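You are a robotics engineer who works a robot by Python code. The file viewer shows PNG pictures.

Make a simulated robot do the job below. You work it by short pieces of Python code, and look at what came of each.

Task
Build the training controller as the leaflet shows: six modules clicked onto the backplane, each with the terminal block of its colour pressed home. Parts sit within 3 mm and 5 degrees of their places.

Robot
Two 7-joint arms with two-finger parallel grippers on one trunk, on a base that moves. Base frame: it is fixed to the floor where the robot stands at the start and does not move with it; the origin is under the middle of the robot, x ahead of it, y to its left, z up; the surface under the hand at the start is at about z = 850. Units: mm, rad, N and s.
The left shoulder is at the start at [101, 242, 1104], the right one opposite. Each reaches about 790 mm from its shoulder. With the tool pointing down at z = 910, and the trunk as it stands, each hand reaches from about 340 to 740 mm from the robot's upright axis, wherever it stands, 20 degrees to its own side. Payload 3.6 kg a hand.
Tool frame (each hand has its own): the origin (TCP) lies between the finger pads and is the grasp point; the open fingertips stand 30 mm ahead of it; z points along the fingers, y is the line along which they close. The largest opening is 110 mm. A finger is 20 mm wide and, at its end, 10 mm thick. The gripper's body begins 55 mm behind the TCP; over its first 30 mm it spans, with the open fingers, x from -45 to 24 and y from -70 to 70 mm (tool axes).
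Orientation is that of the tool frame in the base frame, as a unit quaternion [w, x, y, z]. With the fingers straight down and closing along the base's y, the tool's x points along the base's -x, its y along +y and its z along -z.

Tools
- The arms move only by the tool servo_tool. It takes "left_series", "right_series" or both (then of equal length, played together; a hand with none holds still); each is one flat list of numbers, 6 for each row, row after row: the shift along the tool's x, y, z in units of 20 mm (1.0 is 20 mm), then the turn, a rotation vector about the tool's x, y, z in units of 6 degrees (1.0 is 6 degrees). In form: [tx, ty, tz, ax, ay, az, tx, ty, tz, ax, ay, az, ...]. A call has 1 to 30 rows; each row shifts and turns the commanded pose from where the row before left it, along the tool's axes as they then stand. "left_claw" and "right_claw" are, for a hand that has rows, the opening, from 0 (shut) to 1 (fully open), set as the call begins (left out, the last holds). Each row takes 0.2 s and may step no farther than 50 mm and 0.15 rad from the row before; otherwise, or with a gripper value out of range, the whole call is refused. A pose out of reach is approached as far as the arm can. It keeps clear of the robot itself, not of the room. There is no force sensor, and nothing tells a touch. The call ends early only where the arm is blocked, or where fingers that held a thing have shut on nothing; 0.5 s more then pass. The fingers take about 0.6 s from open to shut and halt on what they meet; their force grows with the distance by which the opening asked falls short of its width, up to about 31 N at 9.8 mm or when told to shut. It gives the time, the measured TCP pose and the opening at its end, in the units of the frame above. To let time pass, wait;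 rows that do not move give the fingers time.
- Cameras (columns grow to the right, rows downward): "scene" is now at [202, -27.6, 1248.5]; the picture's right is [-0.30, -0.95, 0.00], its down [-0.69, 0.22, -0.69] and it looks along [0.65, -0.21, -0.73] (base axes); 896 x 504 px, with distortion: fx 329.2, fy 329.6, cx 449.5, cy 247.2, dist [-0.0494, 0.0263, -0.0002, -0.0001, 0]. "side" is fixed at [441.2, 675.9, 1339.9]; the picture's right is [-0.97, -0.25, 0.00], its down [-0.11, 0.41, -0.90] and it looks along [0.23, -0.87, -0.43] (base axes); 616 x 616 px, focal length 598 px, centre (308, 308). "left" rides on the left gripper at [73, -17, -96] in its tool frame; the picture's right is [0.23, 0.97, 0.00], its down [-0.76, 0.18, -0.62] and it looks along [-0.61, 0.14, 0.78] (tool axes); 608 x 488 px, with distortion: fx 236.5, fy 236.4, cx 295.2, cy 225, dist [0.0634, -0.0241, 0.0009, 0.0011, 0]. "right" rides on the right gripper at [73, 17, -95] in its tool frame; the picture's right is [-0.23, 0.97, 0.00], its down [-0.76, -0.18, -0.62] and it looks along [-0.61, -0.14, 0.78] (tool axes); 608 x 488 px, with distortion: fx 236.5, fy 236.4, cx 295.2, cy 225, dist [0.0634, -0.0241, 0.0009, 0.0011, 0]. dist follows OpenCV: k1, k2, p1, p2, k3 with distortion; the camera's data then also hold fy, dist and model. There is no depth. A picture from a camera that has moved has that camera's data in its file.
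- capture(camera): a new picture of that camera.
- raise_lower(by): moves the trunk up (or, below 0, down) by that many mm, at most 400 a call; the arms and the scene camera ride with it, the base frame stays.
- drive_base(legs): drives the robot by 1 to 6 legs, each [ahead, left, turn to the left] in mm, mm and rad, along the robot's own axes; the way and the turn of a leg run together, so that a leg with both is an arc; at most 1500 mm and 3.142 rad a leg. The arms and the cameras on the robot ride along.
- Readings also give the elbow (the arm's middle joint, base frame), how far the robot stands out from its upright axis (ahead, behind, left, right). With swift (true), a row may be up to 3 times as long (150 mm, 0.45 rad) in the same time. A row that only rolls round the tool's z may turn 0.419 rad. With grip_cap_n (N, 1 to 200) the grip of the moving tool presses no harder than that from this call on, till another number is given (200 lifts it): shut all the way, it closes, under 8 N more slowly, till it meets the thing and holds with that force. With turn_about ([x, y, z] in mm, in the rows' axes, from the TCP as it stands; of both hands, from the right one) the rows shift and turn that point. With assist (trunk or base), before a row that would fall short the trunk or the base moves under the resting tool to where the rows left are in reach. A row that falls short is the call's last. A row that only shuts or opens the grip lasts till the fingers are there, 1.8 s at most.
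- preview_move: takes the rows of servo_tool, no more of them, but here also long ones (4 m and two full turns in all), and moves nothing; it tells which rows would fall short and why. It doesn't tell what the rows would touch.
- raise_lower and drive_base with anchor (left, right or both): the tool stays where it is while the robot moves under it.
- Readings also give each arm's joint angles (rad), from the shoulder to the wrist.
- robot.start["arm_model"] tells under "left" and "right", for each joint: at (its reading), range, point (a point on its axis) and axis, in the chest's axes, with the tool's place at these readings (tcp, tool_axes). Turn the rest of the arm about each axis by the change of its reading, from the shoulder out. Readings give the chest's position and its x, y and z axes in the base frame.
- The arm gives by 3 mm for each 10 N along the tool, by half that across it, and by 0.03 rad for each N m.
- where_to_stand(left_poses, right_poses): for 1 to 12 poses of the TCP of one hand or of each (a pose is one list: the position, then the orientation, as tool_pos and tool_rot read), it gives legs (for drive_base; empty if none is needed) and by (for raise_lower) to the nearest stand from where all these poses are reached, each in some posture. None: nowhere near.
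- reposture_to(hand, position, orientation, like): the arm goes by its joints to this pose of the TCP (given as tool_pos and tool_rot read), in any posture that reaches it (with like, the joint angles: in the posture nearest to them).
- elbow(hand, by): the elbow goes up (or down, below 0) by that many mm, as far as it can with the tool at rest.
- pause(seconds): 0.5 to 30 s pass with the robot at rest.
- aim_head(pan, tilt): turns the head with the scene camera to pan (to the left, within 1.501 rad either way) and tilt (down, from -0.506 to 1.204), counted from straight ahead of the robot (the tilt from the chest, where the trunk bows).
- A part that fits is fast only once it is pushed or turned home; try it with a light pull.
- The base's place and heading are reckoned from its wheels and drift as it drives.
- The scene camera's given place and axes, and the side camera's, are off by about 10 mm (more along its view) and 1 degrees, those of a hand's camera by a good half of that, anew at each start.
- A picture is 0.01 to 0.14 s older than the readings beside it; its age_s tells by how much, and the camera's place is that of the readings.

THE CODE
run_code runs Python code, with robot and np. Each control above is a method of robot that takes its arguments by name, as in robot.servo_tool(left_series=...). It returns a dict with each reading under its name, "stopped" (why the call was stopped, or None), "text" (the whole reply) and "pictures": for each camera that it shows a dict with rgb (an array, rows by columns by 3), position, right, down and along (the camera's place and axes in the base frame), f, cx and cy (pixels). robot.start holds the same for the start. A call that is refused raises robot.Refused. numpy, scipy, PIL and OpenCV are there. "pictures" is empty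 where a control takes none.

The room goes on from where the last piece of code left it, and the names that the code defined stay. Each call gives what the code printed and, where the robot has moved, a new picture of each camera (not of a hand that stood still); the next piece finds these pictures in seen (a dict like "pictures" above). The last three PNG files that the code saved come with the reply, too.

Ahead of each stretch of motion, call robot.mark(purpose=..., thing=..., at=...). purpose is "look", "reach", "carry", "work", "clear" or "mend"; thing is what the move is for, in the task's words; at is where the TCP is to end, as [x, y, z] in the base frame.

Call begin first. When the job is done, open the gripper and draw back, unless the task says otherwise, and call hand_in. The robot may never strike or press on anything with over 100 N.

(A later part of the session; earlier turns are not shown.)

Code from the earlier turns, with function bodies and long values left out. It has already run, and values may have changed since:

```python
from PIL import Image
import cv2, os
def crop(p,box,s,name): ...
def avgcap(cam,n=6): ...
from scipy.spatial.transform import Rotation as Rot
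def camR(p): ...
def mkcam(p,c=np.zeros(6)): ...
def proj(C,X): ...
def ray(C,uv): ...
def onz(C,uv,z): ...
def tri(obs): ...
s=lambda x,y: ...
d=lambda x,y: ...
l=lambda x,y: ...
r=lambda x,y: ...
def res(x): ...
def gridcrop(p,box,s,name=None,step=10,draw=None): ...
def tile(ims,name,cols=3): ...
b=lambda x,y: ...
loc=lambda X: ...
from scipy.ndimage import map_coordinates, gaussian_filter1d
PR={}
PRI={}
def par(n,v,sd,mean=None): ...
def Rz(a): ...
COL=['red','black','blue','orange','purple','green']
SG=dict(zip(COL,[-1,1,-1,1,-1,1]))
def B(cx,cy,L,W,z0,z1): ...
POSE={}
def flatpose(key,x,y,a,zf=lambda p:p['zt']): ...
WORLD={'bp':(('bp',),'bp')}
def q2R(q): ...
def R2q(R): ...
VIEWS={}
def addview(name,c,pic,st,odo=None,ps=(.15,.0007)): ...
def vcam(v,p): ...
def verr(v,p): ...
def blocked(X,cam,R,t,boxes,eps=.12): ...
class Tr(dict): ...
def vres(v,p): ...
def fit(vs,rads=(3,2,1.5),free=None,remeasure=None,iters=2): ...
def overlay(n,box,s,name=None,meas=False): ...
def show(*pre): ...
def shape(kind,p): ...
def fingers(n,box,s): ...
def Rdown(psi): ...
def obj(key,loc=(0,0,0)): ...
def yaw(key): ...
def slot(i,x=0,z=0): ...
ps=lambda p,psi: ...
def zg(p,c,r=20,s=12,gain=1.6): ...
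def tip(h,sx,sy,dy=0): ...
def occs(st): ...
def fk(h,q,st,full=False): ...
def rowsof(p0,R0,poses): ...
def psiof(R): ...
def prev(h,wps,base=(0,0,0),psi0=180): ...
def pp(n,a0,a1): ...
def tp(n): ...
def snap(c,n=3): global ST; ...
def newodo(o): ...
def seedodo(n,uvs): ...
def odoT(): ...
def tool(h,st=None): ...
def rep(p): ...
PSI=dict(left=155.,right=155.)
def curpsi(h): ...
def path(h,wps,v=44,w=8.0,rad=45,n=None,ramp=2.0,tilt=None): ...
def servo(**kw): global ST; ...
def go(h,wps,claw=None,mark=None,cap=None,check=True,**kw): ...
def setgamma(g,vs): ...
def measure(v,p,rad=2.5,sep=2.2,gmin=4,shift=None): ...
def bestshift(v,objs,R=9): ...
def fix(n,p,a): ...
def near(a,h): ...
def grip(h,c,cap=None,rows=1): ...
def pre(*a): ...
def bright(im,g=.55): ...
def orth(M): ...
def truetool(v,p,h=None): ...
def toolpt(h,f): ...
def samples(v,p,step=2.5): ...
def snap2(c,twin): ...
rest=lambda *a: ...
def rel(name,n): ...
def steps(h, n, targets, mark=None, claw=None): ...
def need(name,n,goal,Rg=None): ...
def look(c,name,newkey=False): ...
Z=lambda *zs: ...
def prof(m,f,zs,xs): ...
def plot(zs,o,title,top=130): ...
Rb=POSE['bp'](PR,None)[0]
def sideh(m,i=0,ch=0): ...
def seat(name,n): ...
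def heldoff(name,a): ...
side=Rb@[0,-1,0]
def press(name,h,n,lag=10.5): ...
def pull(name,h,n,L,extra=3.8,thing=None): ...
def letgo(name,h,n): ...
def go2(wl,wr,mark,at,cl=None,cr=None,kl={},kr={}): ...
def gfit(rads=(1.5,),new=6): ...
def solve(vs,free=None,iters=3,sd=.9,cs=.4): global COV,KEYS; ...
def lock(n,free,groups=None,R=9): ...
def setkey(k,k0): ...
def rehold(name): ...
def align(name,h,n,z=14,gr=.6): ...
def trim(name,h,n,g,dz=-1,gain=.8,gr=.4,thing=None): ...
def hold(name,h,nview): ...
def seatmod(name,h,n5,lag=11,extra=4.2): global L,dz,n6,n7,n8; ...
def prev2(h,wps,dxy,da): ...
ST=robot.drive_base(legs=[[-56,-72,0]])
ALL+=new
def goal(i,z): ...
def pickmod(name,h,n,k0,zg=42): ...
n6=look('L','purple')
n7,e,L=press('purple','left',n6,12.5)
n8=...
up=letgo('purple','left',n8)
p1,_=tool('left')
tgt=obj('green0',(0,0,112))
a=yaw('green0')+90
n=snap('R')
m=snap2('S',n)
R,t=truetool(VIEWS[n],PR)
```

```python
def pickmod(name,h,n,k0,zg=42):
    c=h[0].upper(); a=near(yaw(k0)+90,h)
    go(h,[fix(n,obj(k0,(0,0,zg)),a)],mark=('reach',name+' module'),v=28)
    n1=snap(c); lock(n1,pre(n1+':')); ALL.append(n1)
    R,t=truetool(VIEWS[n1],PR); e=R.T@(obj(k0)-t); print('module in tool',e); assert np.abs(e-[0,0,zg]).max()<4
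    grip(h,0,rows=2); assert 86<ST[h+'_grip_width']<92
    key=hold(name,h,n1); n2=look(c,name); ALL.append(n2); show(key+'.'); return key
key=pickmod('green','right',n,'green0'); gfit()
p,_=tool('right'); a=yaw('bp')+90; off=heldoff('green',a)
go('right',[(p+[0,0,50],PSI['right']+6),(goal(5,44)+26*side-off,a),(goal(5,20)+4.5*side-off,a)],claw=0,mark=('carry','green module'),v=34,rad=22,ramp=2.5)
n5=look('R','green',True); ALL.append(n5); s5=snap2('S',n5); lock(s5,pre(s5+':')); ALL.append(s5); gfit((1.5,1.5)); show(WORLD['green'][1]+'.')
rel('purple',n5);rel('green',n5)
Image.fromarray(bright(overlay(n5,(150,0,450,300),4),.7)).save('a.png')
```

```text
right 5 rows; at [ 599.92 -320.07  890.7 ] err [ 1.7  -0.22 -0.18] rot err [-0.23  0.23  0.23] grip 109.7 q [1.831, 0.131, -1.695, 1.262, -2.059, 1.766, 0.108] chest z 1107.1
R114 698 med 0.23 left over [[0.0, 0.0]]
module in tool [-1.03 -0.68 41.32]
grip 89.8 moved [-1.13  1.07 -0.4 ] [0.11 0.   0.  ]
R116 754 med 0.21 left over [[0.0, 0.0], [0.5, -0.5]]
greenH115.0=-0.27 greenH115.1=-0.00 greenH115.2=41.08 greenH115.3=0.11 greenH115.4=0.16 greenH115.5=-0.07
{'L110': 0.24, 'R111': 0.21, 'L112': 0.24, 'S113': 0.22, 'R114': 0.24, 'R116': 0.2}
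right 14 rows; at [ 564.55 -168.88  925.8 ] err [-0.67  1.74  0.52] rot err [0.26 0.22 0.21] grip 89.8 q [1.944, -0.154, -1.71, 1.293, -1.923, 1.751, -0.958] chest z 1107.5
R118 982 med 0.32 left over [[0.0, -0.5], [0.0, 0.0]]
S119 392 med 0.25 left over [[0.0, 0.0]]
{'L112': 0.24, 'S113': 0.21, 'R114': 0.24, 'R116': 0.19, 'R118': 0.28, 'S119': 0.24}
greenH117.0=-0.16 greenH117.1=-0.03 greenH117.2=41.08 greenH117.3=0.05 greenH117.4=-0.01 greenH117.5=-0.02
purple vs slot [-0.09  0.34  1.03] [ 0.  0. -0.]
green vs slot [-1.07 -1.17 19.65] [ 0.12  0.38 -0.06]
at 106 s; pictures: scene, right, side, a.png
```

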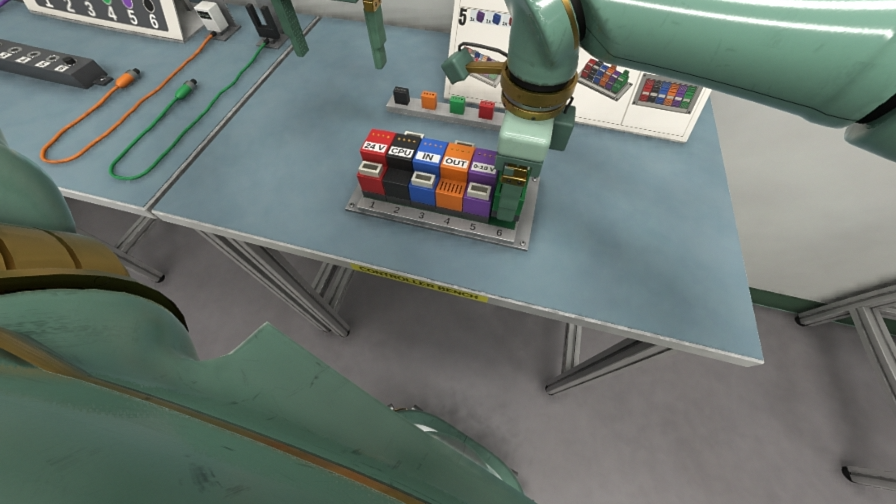

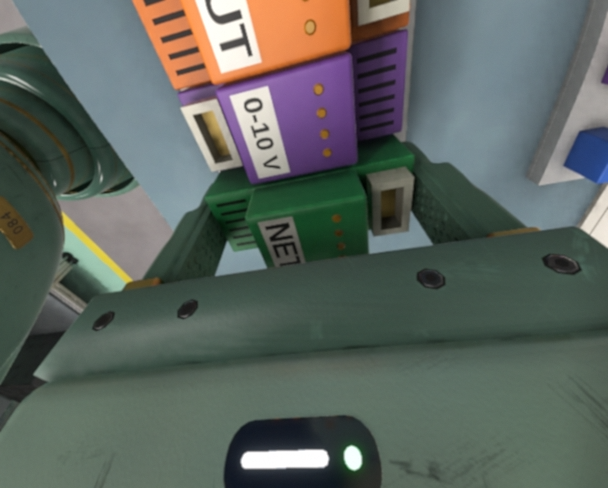

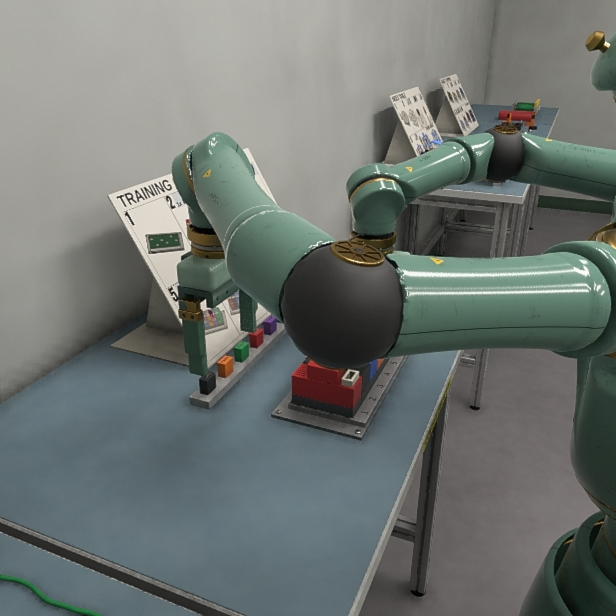

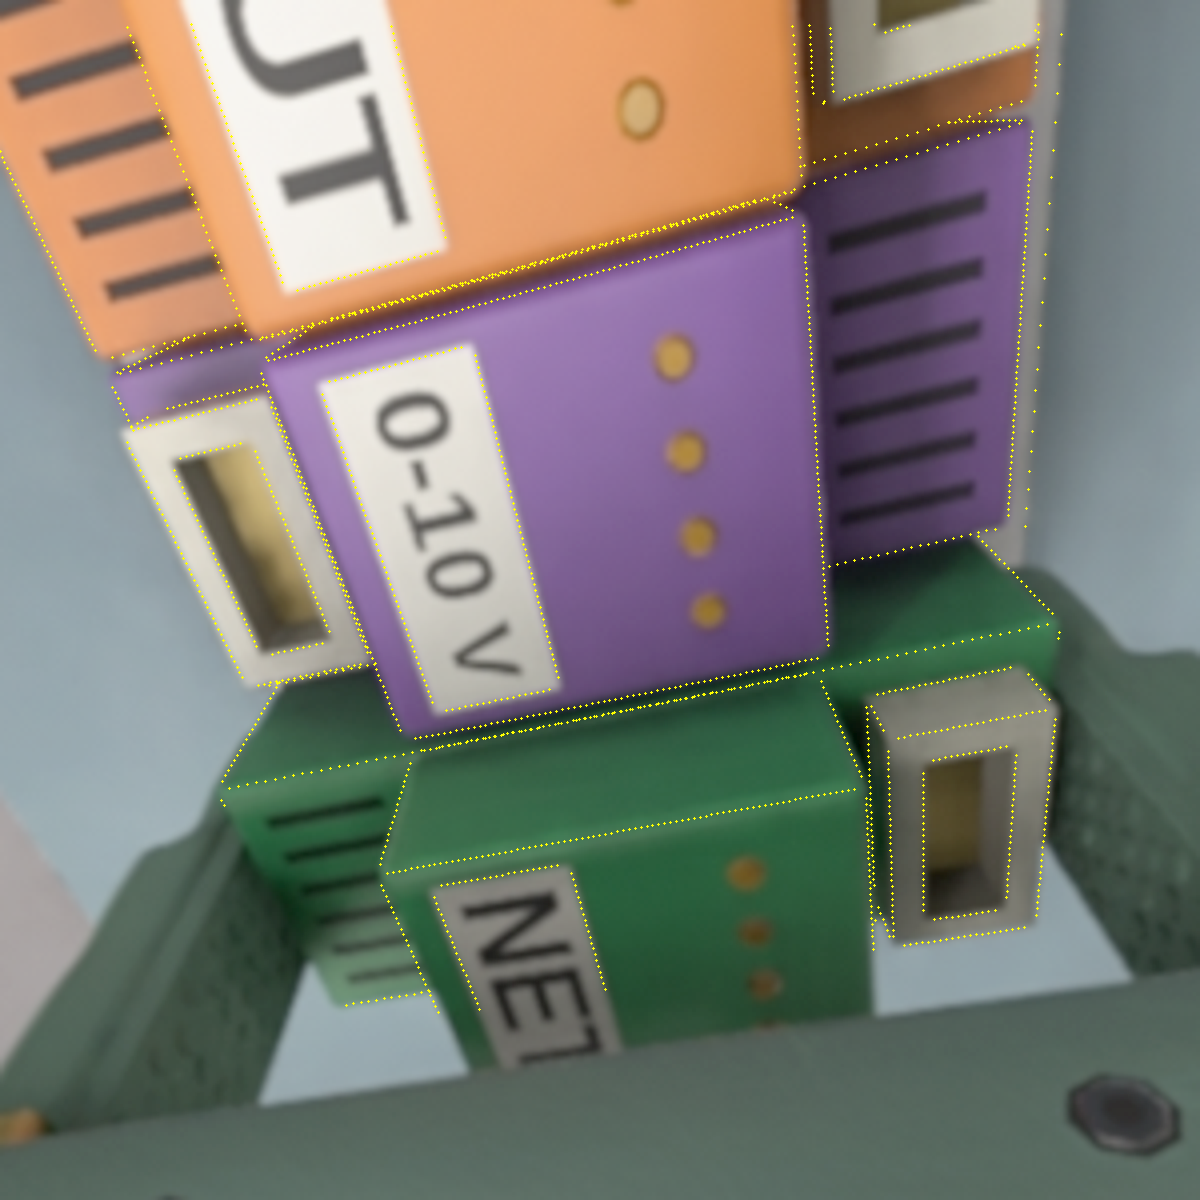

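```python
seatmod('green','right',n5,lag=12.5,extra=3.8)
```

```text
asked [ 1.1   1.9  -5.64] got [ 2.29  0.84 -7.2 ] z 918.6 turn [-0.52 -0.45  0.  ] grip 89.8 t 106.6
R120 1057 med 0.26 left over [[0.0, -0.5], [0.0, 0.0]]
green vs slot [ 1.01 -0.25 12.98] [-0.27 -0.05 -0.02]
gauge [0.2061, -0.0969, 0.9737]
asked [-0.75  0.9  -0.18] got [-1.3   0.18 -0.4 ] z 918.2 turn [0. 0. 0.] grip 89.8 t 107.1
R121 1025 med 0.26 left over [[0.0, -0.5], [0.0, 0.0]]
off [ 0.55 -0.3  12.78] [-0.16 -0.13 -0.06] gauge [0.2061, -0.0969, 0.9737]
asked [ -0.26   0.15 -23.98] got [ -0.51   0.49 -10.9 ] z 907.3 turn [ 0.24 -0.1   0.09] grip 89.8 t 108.8
R123 1024 med 0.26 left over [[0.0, 0.0], [0.0, 0.0]]
green vs slot [-0.01  0.54  1.22] [-0.23 -0.03 -0.02]
greenH122.0=-0.52 greenH122.1=-0.10 greenH122.2=41.06 greenH122.3=0.13 greenH122.4=-0.20 greenH122.5=-0.07
lag 12.458963006640715 gauge [0.2042, -0.0971, 0.9741]
asked [ 0.    0.   16.26] got [0.  0.  0.1] z 907.4 turn [0.09 0.08 0.  ] grip 89.8 t 109.7
R125 1023 med 0.26 left over [[0.0, 0.0], [0.0, 0.0]]
part moved [ 0.01 -0.03  0.  ] gauge [0.2075, -0.0976, 0.9734]
at 110 s; pictures: scene, right, side
```

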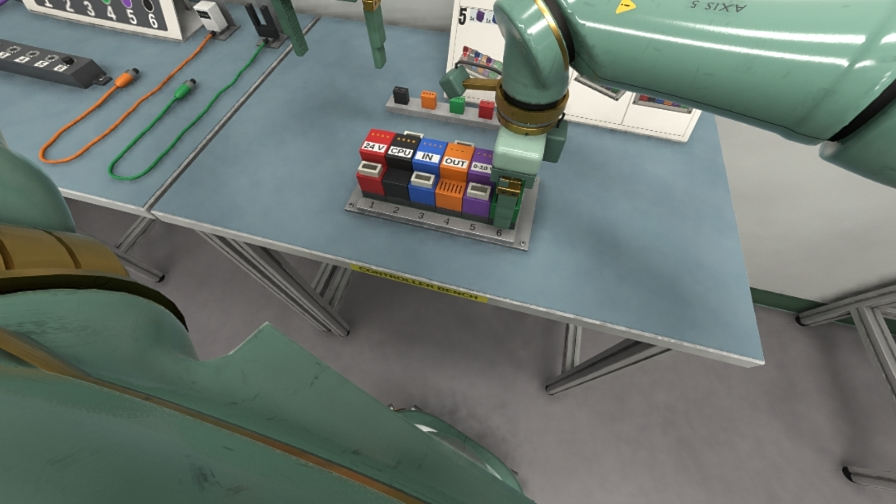

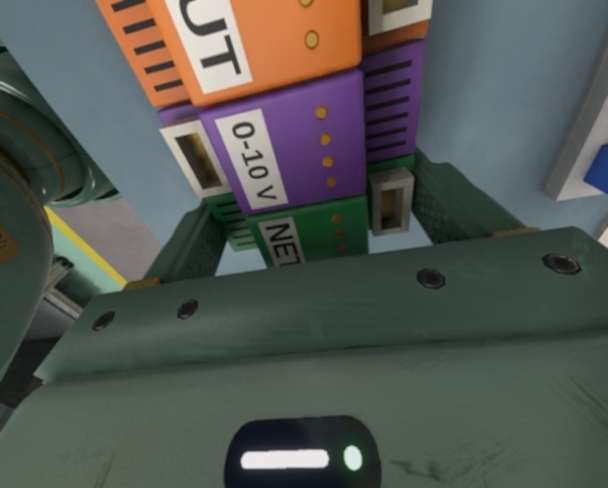

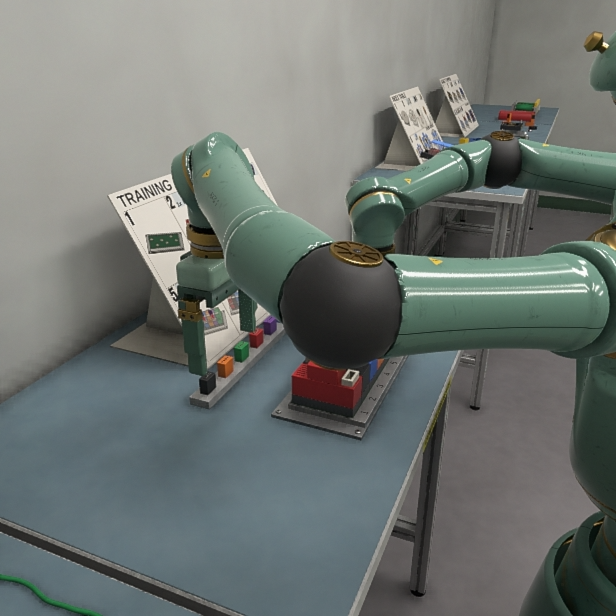

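```python
up=letgo('green','right',n8); assert up>1.8
p1,_=tool('right'); AT=yaw('bp')+180; Rb=POSE['bp'](PR,None)[0]
def tgrasp(c,z): return obj('t'+c+'0',(0,0,z))+Rb@[2*SG[c],0,0]
tgt=tgrasp('purple',72)
go2([(tgrasp('purple',125),AT),(tgt,AT)],[(p1+[0,0,85],PSI['right']),(np.array([470,-420,1020.]),PSI['right'])],('reach','purple terminal block'),tgt,cl=.36,kl=dict(rad=35,v=36),kr=dict(rad=22))
n=snap('L'); lock(n,pre(n+':')); ALL.append(n)
for c in 'SD': m=snap2(c,n); lock(m,pre(m+':')); ALL.append(m)
gfit((1.5,1.5)); show('tL','tW','th','rh')
R,t=truetool(VIEWS[n],PR); print('block in tool',R.T@(obj('tpurple0')-t),ST['left_grip_width'])
for c in COL: rel(c,n); print(Rb.T@(obj('t'+c+'0')-obj('bp')),yaw('t'+c+'0')-yaw('bp'))
Image.fromarray(bright(overlay(n,(120,60,500,310),4),.8)).save('a.png')
```

```text
grip 109.8 moved [ 2.15  0.67 -4.89] [-0.09 -0.07 -0.  ]
R127 987 med 0.23 left over [[0.0, 0.0]]
green vs slot [0.   0.35 1.03] [0.   0.   0.06]
spring [-0.45  1.41  4.74] [0.206, -0.0969, 0.9737] 110.5
11 10
left at [ 735.18 -176.76  934.8 ] err [ 0.9  -0.56 -0.04] q [1.937, 0.438, -1.751, 1.176, 2.302, -1.824, 1.58]
right at [ 469.27 -424.91 1018.7 ] err [-0.73 -4.91 -1.3 ] q [2.201, 0.653, -1.747, 1.831, -1.854, 1.897, -1.312]
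L128 374 med 0.24 left over [[0.0, 0.0]]
S129 501 med 0.26 left over [[0.0, 0.0]]
D130 419 med 0.22 left over [[0.0, 0.0]]
{'S119': 0.23, 'R121': 0.24, 'R127': 0.21, 'L128': 0.22, 'S129': 0.25, 'D130': 0.21}
tL=14.06 tW=23.49 th=24.11 rh=13.65
block in tool [-0.13 -1.61 72.85] 39.6
red vs slot [-0.12 -0.63  1.05] [0.   0.   0.09]
[169.94 -24.89  13.65] 0.022280490559190014
black vs slot [-0.09 -0.47  1.05] [0.   0.   0.06]
[169.76 124.9   13.65] -0.04428005713319827
blue vs slot [-0.12  0.08  1.05] [0.   0.   0.05]
[ 169.82 -124.77   13.65] 0.22232575312230551
orange vs slot [-0.05  0.2   1.05] [ 0.    0.   -0.04]
[169.79  74.93  13.65] 0.7120682327857342
purple vs slot [-0.08  0.39  1.05] [ 0.    0.   -0.07]
[169.88 -74.86  13.65] -0.22332600840412375
green vs slot [0.02 0.33 1.05] [ 0.    0.   -0.02]
[169.81  24.96  13.65] 0.17090294498705916
at 113 s; pictures: scene, right, left, side, a.png
```

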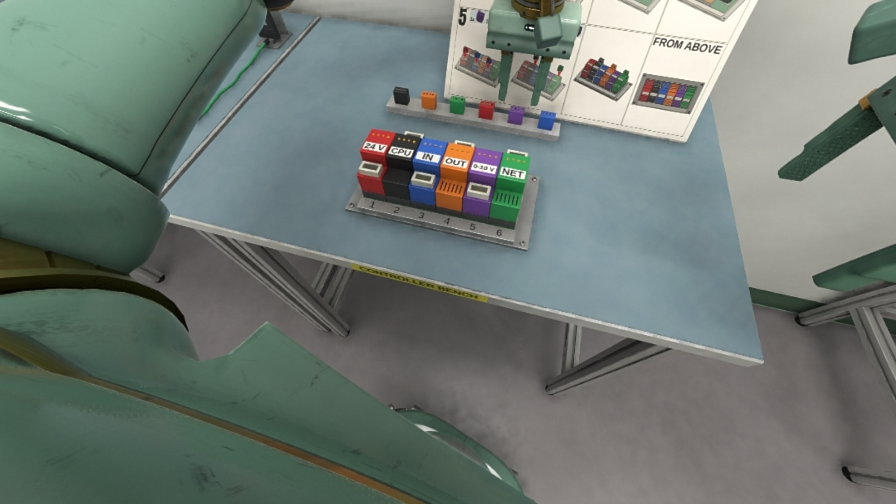

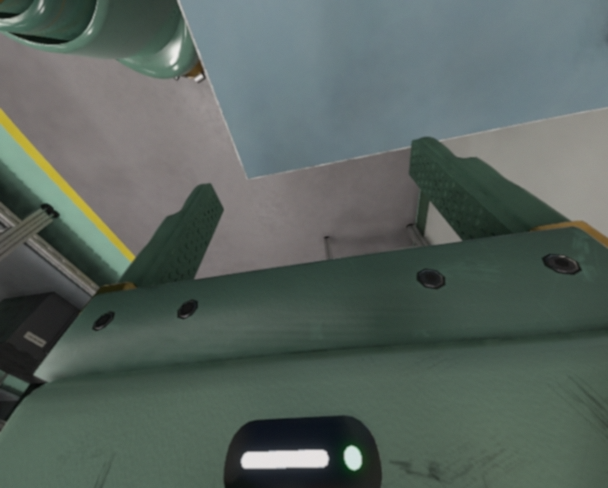

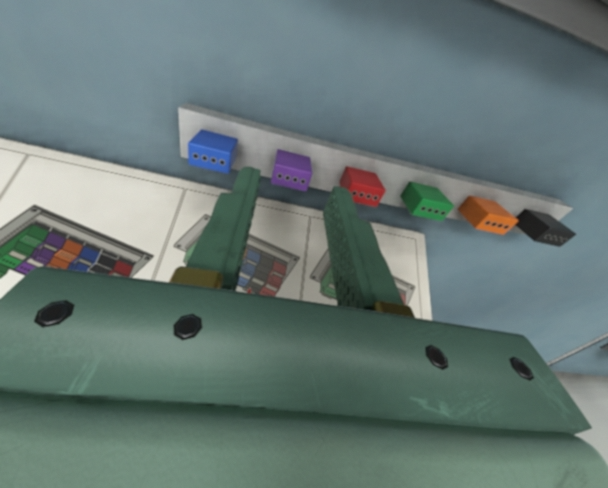

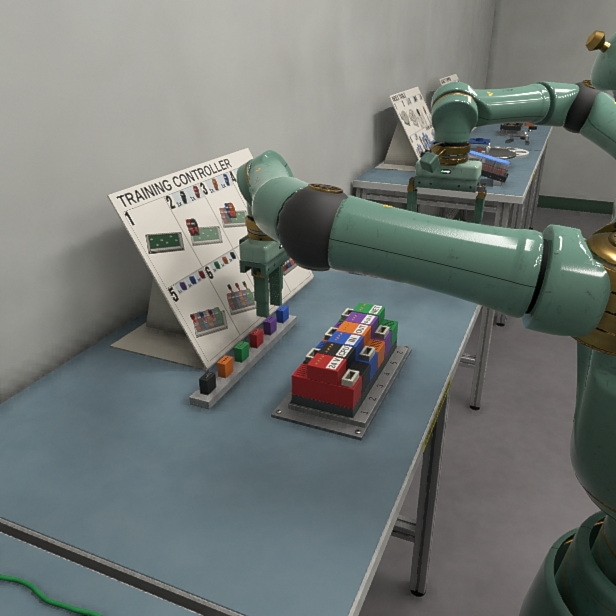

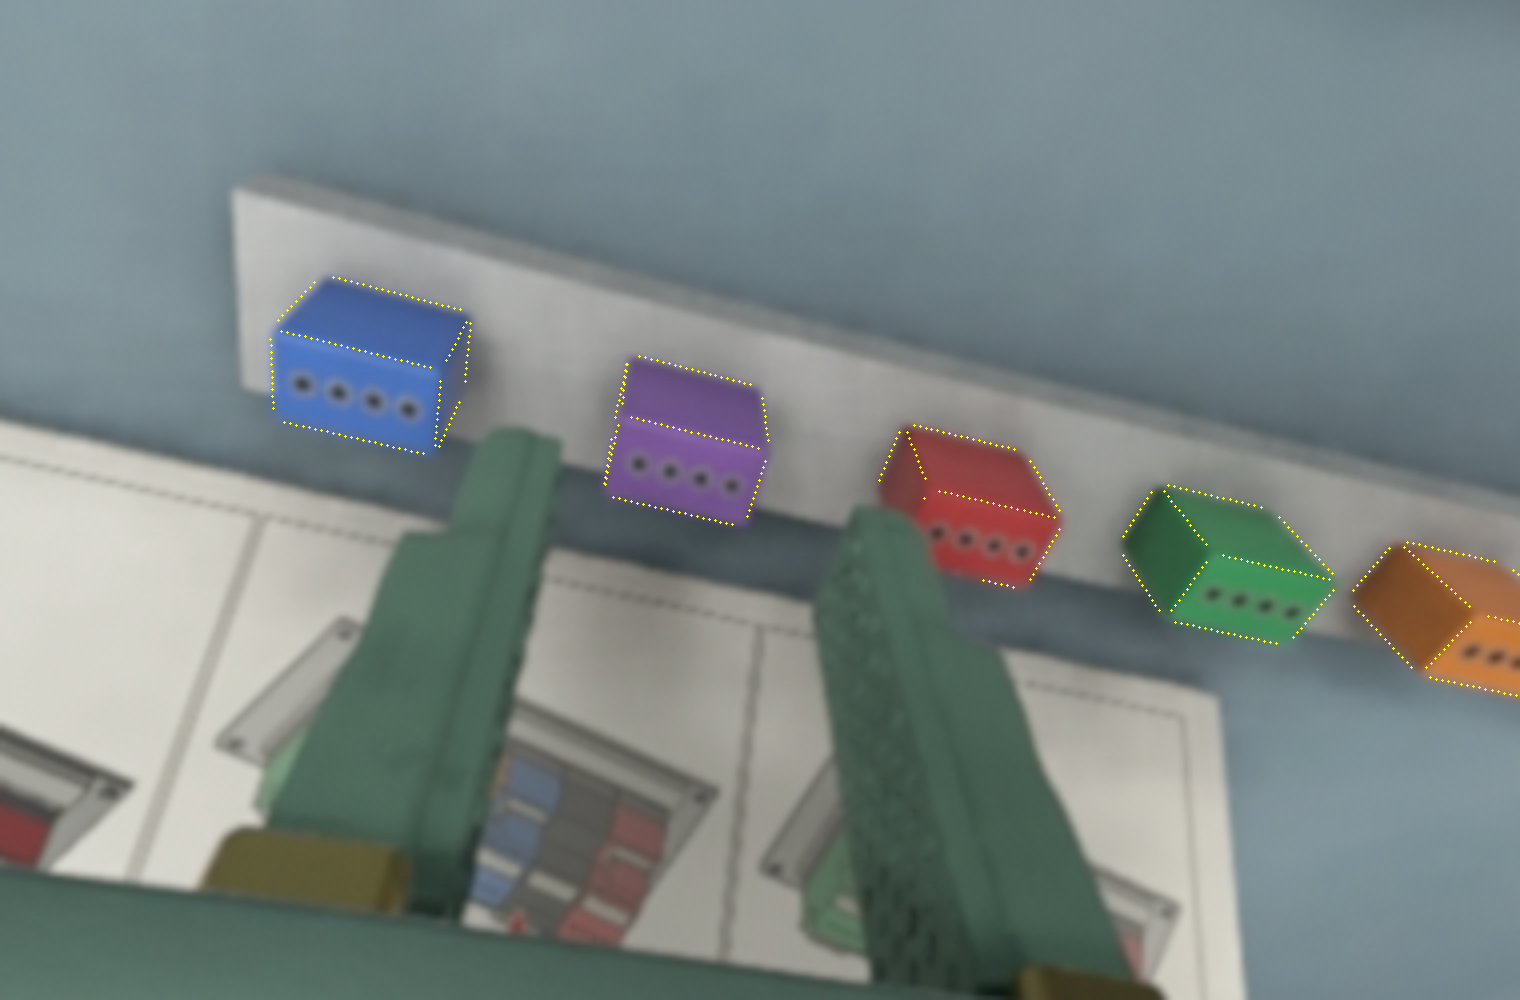

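```python
def sock(c,z=0): return obj(WORLD[c][1],(SG[c]*PR['sx'],0,PR['mh1']+PR['sh']+z))
def occs(st):
    occ=[]
    for h in ['left','right']:
        R=q2R(st[h+'_tool_rot']); t=np.array(st[h+'_tool_pos']); w=st[h+'_grip_width']/2; e=.8 if w<14 else -1
        occ.append((R,t,np.array([[[-12,w+e,-60],[12,w+14,32]],[[-12,-w-14,-60],[12,-w-e,32]],[[-15,w+e,-60],[15,w+24,8]],[[-15,-w-24,-60],[15,-w-e,8]],[[-18,w-3,-60],[18,w+30,-40]],[[-18,-w-30,-60],[18,-w+3,-40]],[[-50,-60,-250],[25,60,-53]]])))
    return occ
def pickblock(c,n,zg=36):
    name='t'+c; h='left'
    go(h,[fix(n,tgrasp(c,zg),AT)],mark=('reach',c+' terminal block'),v=18)
    n1=snap('L'); lock(n1,pre(n1+':')); ALL.append(n1)
    R,t=truetool(VIEWS[n1],PR); e=R.T@(obj(name+'0')-t); print('block in tool',e); assert np.abs(e-[2*SG[c],0,zg]).max()<3.5
    grip(h,0,rows=2); assert 20<ST[h+'_grip_width']<26
    key=hold(name,h,n1); PRI[key+'.1']=(0,.25); PRI[key+'.3']=(0,.004); PRI[key+'.5']=(0,.004); PRI[key+'.4']=(0,.01); PRI[key+'.2']=(PR[key+'.2'],.5)
    n2=look('L',name); ALL.append(n2); show(key+'.'); return key
def carryblock(c,zh=18):
    name='t'+c; p,_=tool('left'); off=heldoff(name,AT); top=sock(c,42)-off
    go('left',[(p+[0,0,22],AT),(np.array([p[0]-4,p[1],top[2]+2]),AT),(top,AT),(sock(c,zh)+Rb@[1.0*SG[c],0,0]-off,AT)],claw=0,mark=('carry',c+' terminal block'),v=32,rad=24,ramp=3.5)
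    n5=look('L',name,True); ALL.append(n5); return n5
def trel(c,n):
    R,t=POSE[VIEWS[n]['objs']['t'+c][1]](PR,VIEWS[n]); Rb=POSE['bp'](PR,None)[0]; e=Rb.T@(t-sock(c)); a=np.degrees(Rot.from_matrix(Rb.T@R).as_rotvec()); print(c,'block vs socket',e,a); return e,a
key=pickblock('purple',n)
n5=carryblock('purple',20); show(WORLD['tpurple'][1]+'.'); trel('purple',n5)
d5=snap2('D',n5); s5=snap2('S',n5); lock(s5,pre(s5+':'))
Image.fromarray(bright(overlay(n5,(200,110,400,280),7),.7)).save('a.png')
tile([bright(gridcrop(VIEWS[d5]['pic'],(350,280,420,350),10),.7),bright(gridcrop(VIEWS[s5]['pic'],(445,150,515,220),10),.7)],'b.png',2)
```

```text
left 4 rows; at [ 733.73 -177.63  899.5 ] err [0.26 0.34 1.55] rot err [ 0.1  -0.12  0.07] grip 39.6 q [1.869, 0.442, -1.751, 1.192, 2.222, -1.749, 1.553] chest z 1107.9
L131 391 med 0.21 left over [[0.0, 0.0]]
block in tool [-3.2  -0.09 36.31]
grip 22.7 moved [ 0.11 -0.53 -0.2 ] [-0.18  0.59 -0.  ]
L133 423 med 0.22 left over [[0.0, 1.0], [0.0, 0.0]]
tpurpleH132.0=-3.46 tpurpleH132.1=-0.05 tpurpleH132.2=36.40 tpurpleH132.3=-0.00 tpurpleH132.4=-0.18 tpurpleH132.5=-0.01
left 13 rows; at [ 531.61 -123.67  971.9 ] err [-1.65  1.51 -3.05] rot err [ 0.2  -0.36 -0.05] grip 22.7 q [2.19, 0.695, -1.81, 2.142, 2.349, -1.71, 2.19] chest z 1107.9
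L135 787 med 0.2 left over [[0.5, 0.0], [0.0, 0.0]]
tpurpleH134.0=-2.98 tpurpleH134.1=0.02 tpurpleH134.2=36.08 tpurpleH134.3=0.01 tpurpleH134.4=-0.30 tpurpleH134.5=-0.01
purple block vs socket [-3.04  1.43 17.11] [-0.22 -0.67  0.03]
S137 376 med 0.25 left over [[0.0, 0.0]]
at 118 s; pictures: scene, left, side, a.png, b.png
```

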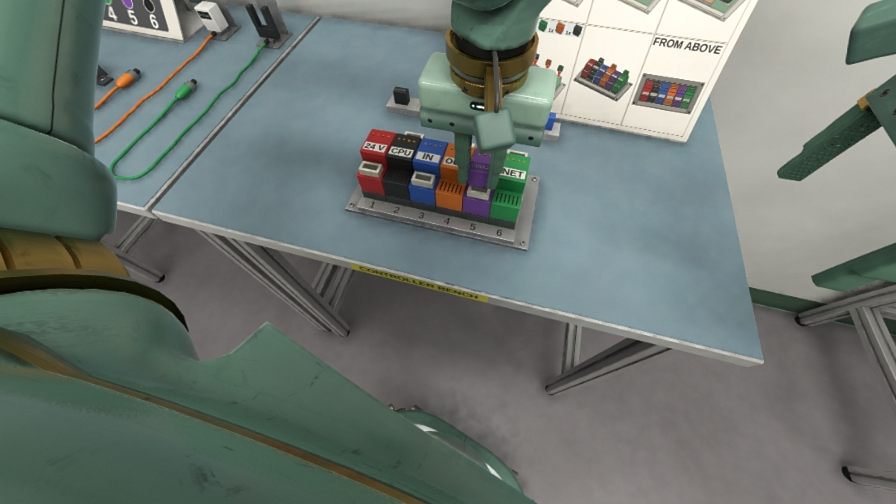

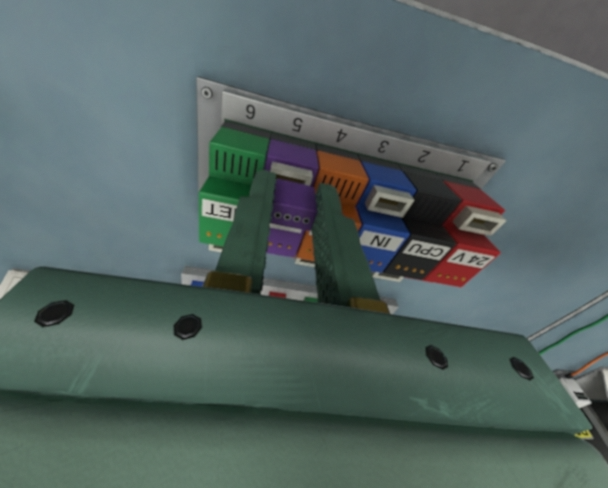

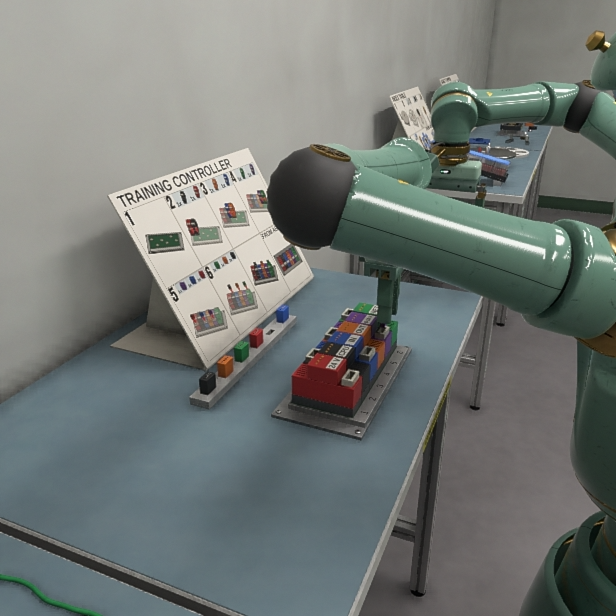

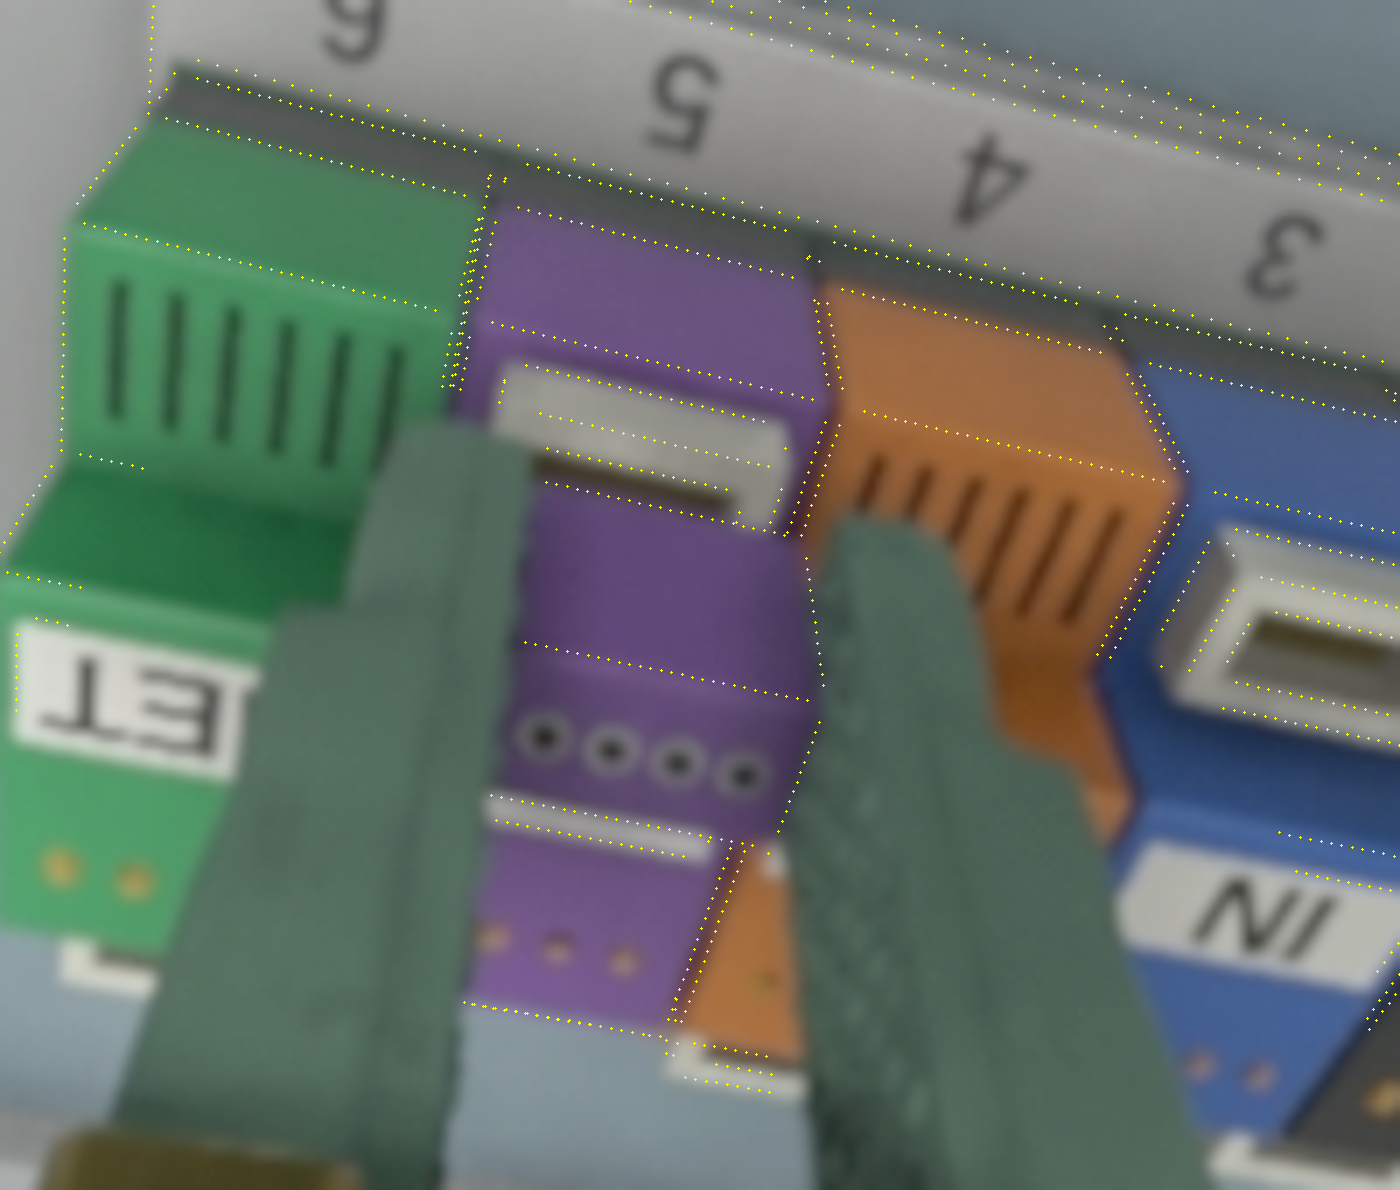

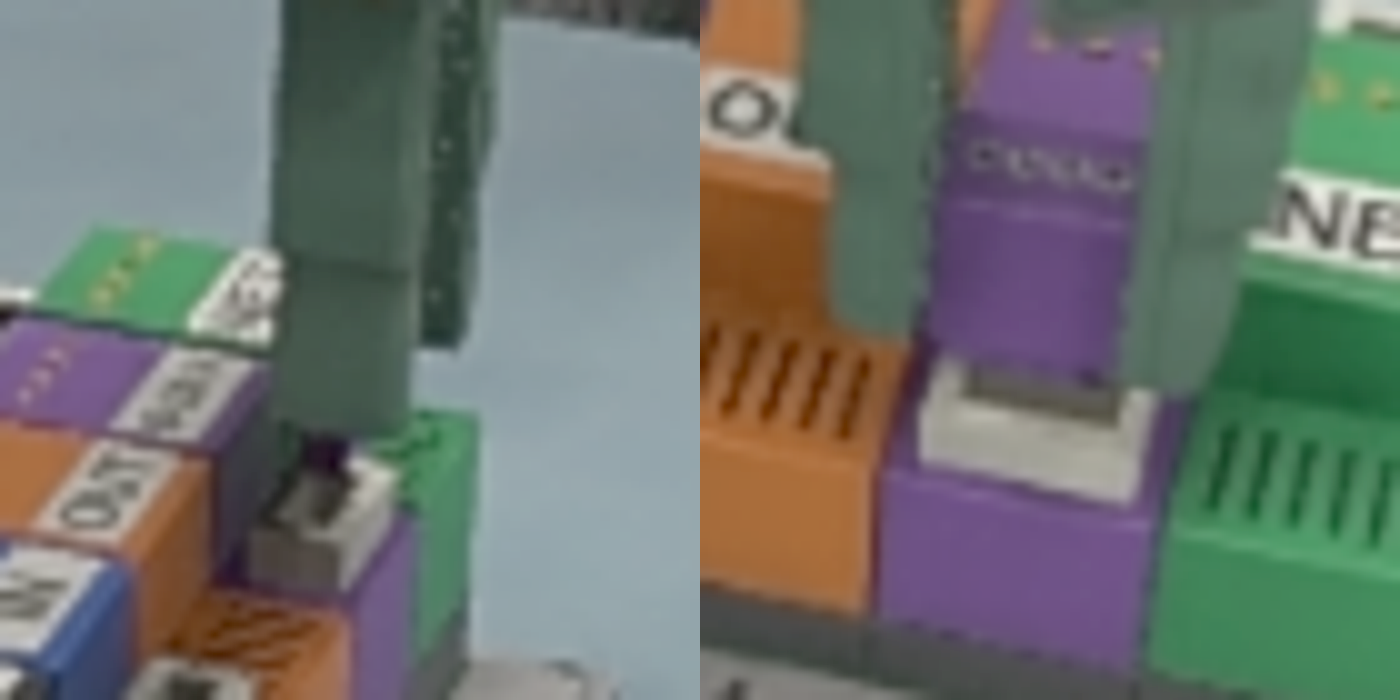

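```python
par('dp',5,.5); par('dh',.3,.5)
def dots(n,name,sd=.35):
    v=VIEWS[n]; C=vcam(v,PR)
    def mk(j): return lambda p,v:(lambda Rt:Rt[1]+Rt[0]@[0,j*p['dp'],p['th']+p['dh']])(POSE[v['objs'][name][1]](p,v))
    fs=[mk(j) for j in(-1.5,-.5,.5,1.5)]; uv=proj(C,np.array([f(PR,v) for f in fs])); sp=np.linalg.norm(uv[1]-uv[0])
    g=v['img'].mean(2); D=cv2.GaussianBlur(g,(0,0),sp*.24)-cv2.GaussianBlur(g,(0,0),sp*.12)
    val=lambda Q:map_coordinates(D,[Q[...,1]-.5,Q[...,0]-.5],order=3,mode='nearest')
    sh=np.array([[a,b] for a in np.arange(-3,3.1,.5) for b in np.arange(-6,6.1,.5)]); s0=sh[val(uv[None]+sh[:,None]).sum(1).argmax()]
    sh=np.array([[a,b] for a in np.arange(-1.2,1.21,.05) for b in np.arange(-1.2,1.21,.05)]); m=uv+s0+sh[val(uv[None]+s0+sh[:,None]).argmax(0)]
    v['pts']=[q for q in v['pts'] if getattr(q[0],'nm',None)!=name]
    for f,q in zip(fs,m): f.nm=name; v['pts'].append((f,q,sd))
    return (m-uv).mean(0)
for m,cs in [('L128',['blue','purple','green']),('L131',['purple']),('L133',['purple']),(n5,['purple']),('R88',['blue','purple'])]:
    for c in cs: print(m,c,dots(m,'t'+c))
gfit((1.5,1.5)); show('dp','dh','tpurpleH132.','tpurpleH134.'); trel('purple',n5)
for m in['L128','L131','L133',n5,'R88']: print(m,vres(VIEWS[m],PR)[len(VIEWS[m]['S']['w']):]*.35)
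R,t=truetool(VIEWS['L131'],PR); print(R.T@(obj('tpurple0')-t)); R,t=truetool(VIEWS['L133'],PR); print(R.T@(obj('tpurple0')-t))
```

```text
L128 blue [0.09 0.26]
L128 purple [0.28 0.25]
L128 green [0.27 0.32]
L131 purple [0.22 0.49]
L133 purple [0.34 0.44]
L135 purple [-0.03  0.85]
R88 blue [-0.41  0.32]
R88 purple [-0.3  0.5]
{'L128': 0.2, 'S129': 0.23, 'D130': 0.21, 'L131': 0.19, 'L133': 0.18, 'L135': 0.22}
tpurpleH132.0=-3.32 tpurpleH132.1=0.06 tpurpleH132.2=36.26 tpurpleH132.3=0.02 tpurpleH132.4=-0.28 tpurpleH132.5=-0.01 tpurpleH134.0=-2.88 tpurpleH134.1=-0.01 tpurpleH134.2=35.89 tpurpleH134.3=0.01 tpurpleH134.4=-0.06 tpurpleH134.5=-0.01 dp=5.00 dh=0.73
purple block vs socket [-3.26  1.38 17.51] [-0.24 -0.38  0.03]
L128 [-0.12 -0.02 -0.14 -0.03 -0.12  0.01 -0.1  -0.05 -0.13  0.04 -0.11 -0.02  0.01 -0.08 -0.07 -0.04 -0.03  0.08  0.1  -0.02  0.13  0.13  0.06 -0.08]
L131 [-0.11 -0.08 -0.13 -0.04 -0.05 -0.05 -0.07  0.04]
L133 [-0.01  0.01  0.04  0.07  0.1   0.02 -0.2   0.03]
L135 [-0.   -0.11  0.   -0.16  0.11 -0.1  -0.09 -0.04]
R88 [ 0.08 -0.02  0.1  -0.05  0.18 -0.09  0.05 -0.03 -0.14 -0.15 -0.04 -0.13 -0.14 -0.11 -0.03 -0.1 ]
[-3.26 -0.02 36.47]
[-3.54  0.76 36.55]
at 118 s; pictures: none, as the robot has not moved
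```

```python
def tlook(c,newkey=False,zsd=.15):
    name='t'+c
    if newkey: k=rehold(name); PRI[k+'.2']=(PR[k+'.2'],zsd); PRI[k+'.4']=(PR[k+'.4'],.004 if zsd<1 else .02)
    m=snap('L'); k=WORLD[name][1]; fr=pre(m+':',k+'.'); lock(m,pre(m+':'),[rest(name)],R=8)
    dots(m,name); VIEWS[m]['skip']=[name]; measure(VIEWS[m],PR,1.5); solve([m],fr,3,sd=.5); VIEWS[m]['skip']=None
    for rad in(2,1.5): measure(VIEWS[m],PR,rad); solve([m],fr,3,sd=.5)
    return m
def talign(c,n,z=12,gain=1,gr=.5,rows=2):
    name='t'+c; R,t=POSE[WORLD[name][1]](PR,VIEWS[n]); Rb=POSE['bp'](PR,None)[0]; g=sock(c,z)
    Rg=Rot.from_rotvec(Rot.from_matrix(Rb@R.T).as_rotvec()*gr).as_matrix()@R
    d_,r_=need(name,n,t+(g-t)*[gain,gain,1],Rg)
    steps('left',n,[(d_*[.7,.7,.5],r_*.7),(d_,r_)][-rows:],mark=('carry',c+' terminal block'))
    m=tlook(c); e,a=trel(c,m); return m,e
def tpress(c,n,lag=11):
    name='t'+c; d_,r_=need(name,n,sock(c,0),POSE[WORLD[name][1]](PR,VIEWS[n])[0]); lat=d_*[.6,.6,0]; dz=d_[2]
    zs=[dz*.25,dz*.6,dz*.95,dz-lag*.4,dz-lag*.8,dz-lag,dz-lag,dz-lag] if lag>2 else [dz*.25,dz*.55,dz*.85,dz-lag]
    steps('left',n,[(lat+[0,0,z],r_*0) for z in zs],mark=('work',c+' terminal block'))
    m=tlook(c,True,2); e,a=trel(c,m); show(WORLD[name][1]+'.')
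    L=(truetool(VIEWS[m],PR)[1][2]-truetool(VIEWS[n],PR)[1][2])-zs[-1]; print('lag',L,'gauge',ST['chest axes'][2]); return m,e,L
PRI['tpurpleH134.2']=(36.4,.1); solve([n5],pre(n5+':','tpurpleH134.'),3); trel('purple',n5); print(ST['chest axes'][2])
n6,e=talign('purple',n5)
if np.abs(e[:2]).max()>=.7: n6,e=talign('purple',n6,min(e[2],11),.8,.3,1)
ALL.append(n6)
if np.abs(e[:2]).max()<.75: n7,e,L=tpress('purple',n6,0)
```

```text
purple block vs socket [-2.95  1.43 17.02] [-0.26 -0.25  0.03]
[0.2058, -0.097, 0.9738]
asked [ 2.77 -1.95 -5.01] got [ 1.04 -2.08 -4.6 ] z 967.3 turn [0. 0. 0.] grip 22.7 t 118.8
L138 817 med 0.18 left over [[0.0, 0.0]]
purple block vs socket [ 0.39  0.6  12.96] [-0.25  0.15  0.02]
asked [ -0.29  -0.32 -12.96] got [  2.1    0.14 -11.1 ] z 956.2 turn [-0.11  0.12 -0.  ] grip 22.7 t 119.9
L140 905 med 0.23 left over [[0.0, 0.0]]
purple block vs socket [-0.53 -0.21  1.86] [-0.33 -0.11 -0.02]
tpurpleH139.0=-2.67 tpurpleH139.1=0.03 tpurpleH139.2=35.89 tpurpleH139.3=0.00 tpurpleH139.4=0.37 tpurpleH139.5=0.00
lag 1.383583856898781 gauge [0.205, -0.0972, 0.9739]
at 120 s; pictures: scene, left, side
```

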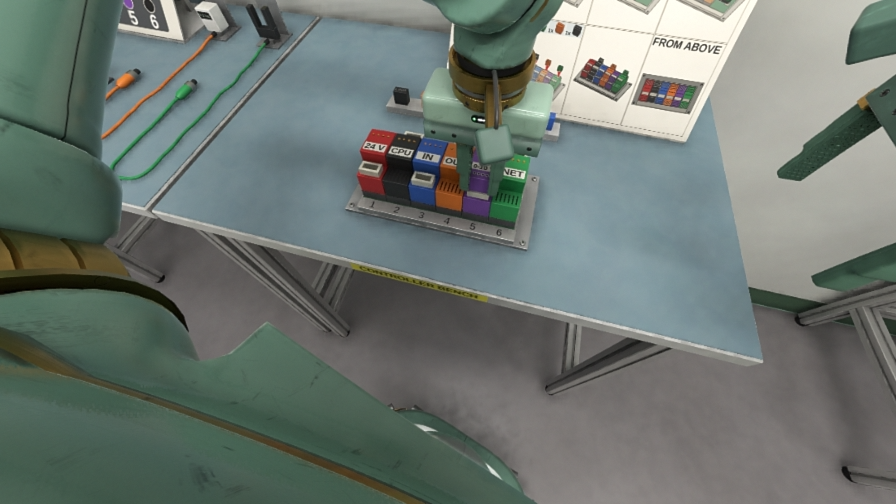

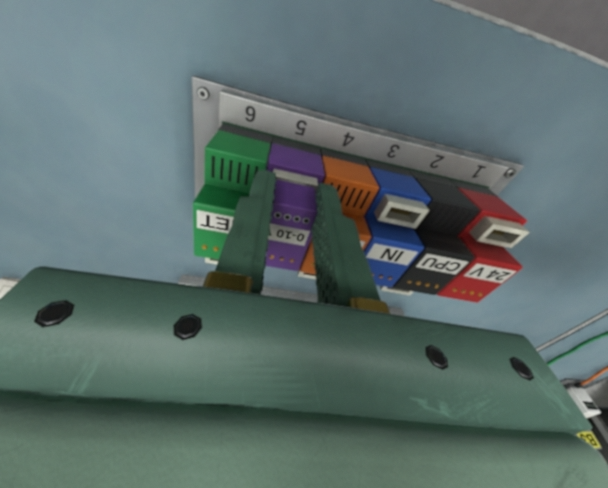

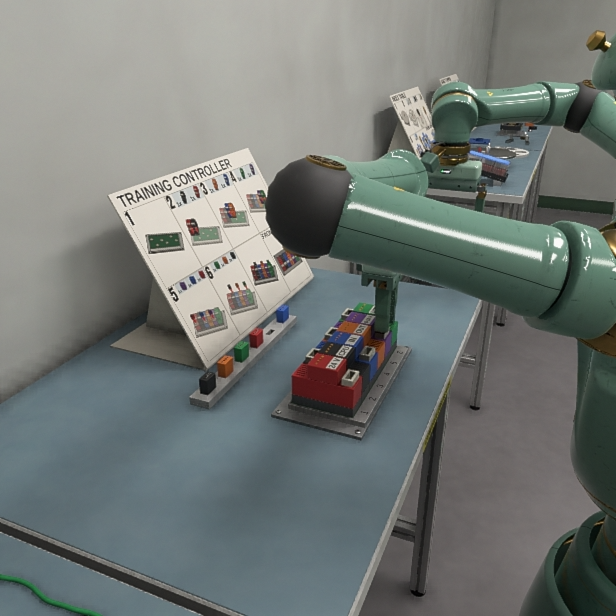

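```python
steps('left',n7,Z(-4,-8,-10,-10,-10),mark=('work','purple terminal block'))
n7b=tlook('purple',True,2); trel('purple',n7b); show(WORLD['tpurple'][1]+'.')
L=L+10+truetool(VIEWS[n7b],PR)[1][2]-truetool(VIEWS[n7],PR)[1][2]; print(L,ST['chest axes'][2],truetool(VIEWS[n7b],PR)[1]-truetool(VIEWS[n7],PR)[1])
d5=snap2('D',n7b); s5=snap2('S',n7b)
tile([bright(gridcrop(VIEWS[d5]['pic'],(350,290,420,360),8),.7),bright(gridcrop(VIEWS[s5]['pic'],(445,150,515,220),8),.7),bright(overlay(n7b,(260,160,330,230),8),.7)],'b.png',3)
```

```text
asked [  0.   0. -10.] got [-1.3   0.28 -1.4 ] z 954.8 turn [ 0.11 -0.12  0.  ] grip 22.7 t 121.0
L142 899 med 0.21 left over [[0.0, 0.0]]
purple block vs socket [-0.77 -0.25  1.31] [-0.2  -0.85  0.05]
tpurpleH141.0=-2.68 tpurpleH141.1=-0.01 tpurpleH141.2=35.38 tpurpleH141.3=-0.00 tpurpleH141.4=-0.18 tpurpleH141.5=-0.00
10.313837575651974 [0.2042, -0.0963, 0.9742] [-0.36 -0.04 -1.07]
at 121 s; pictures: scene, side, b.png
```

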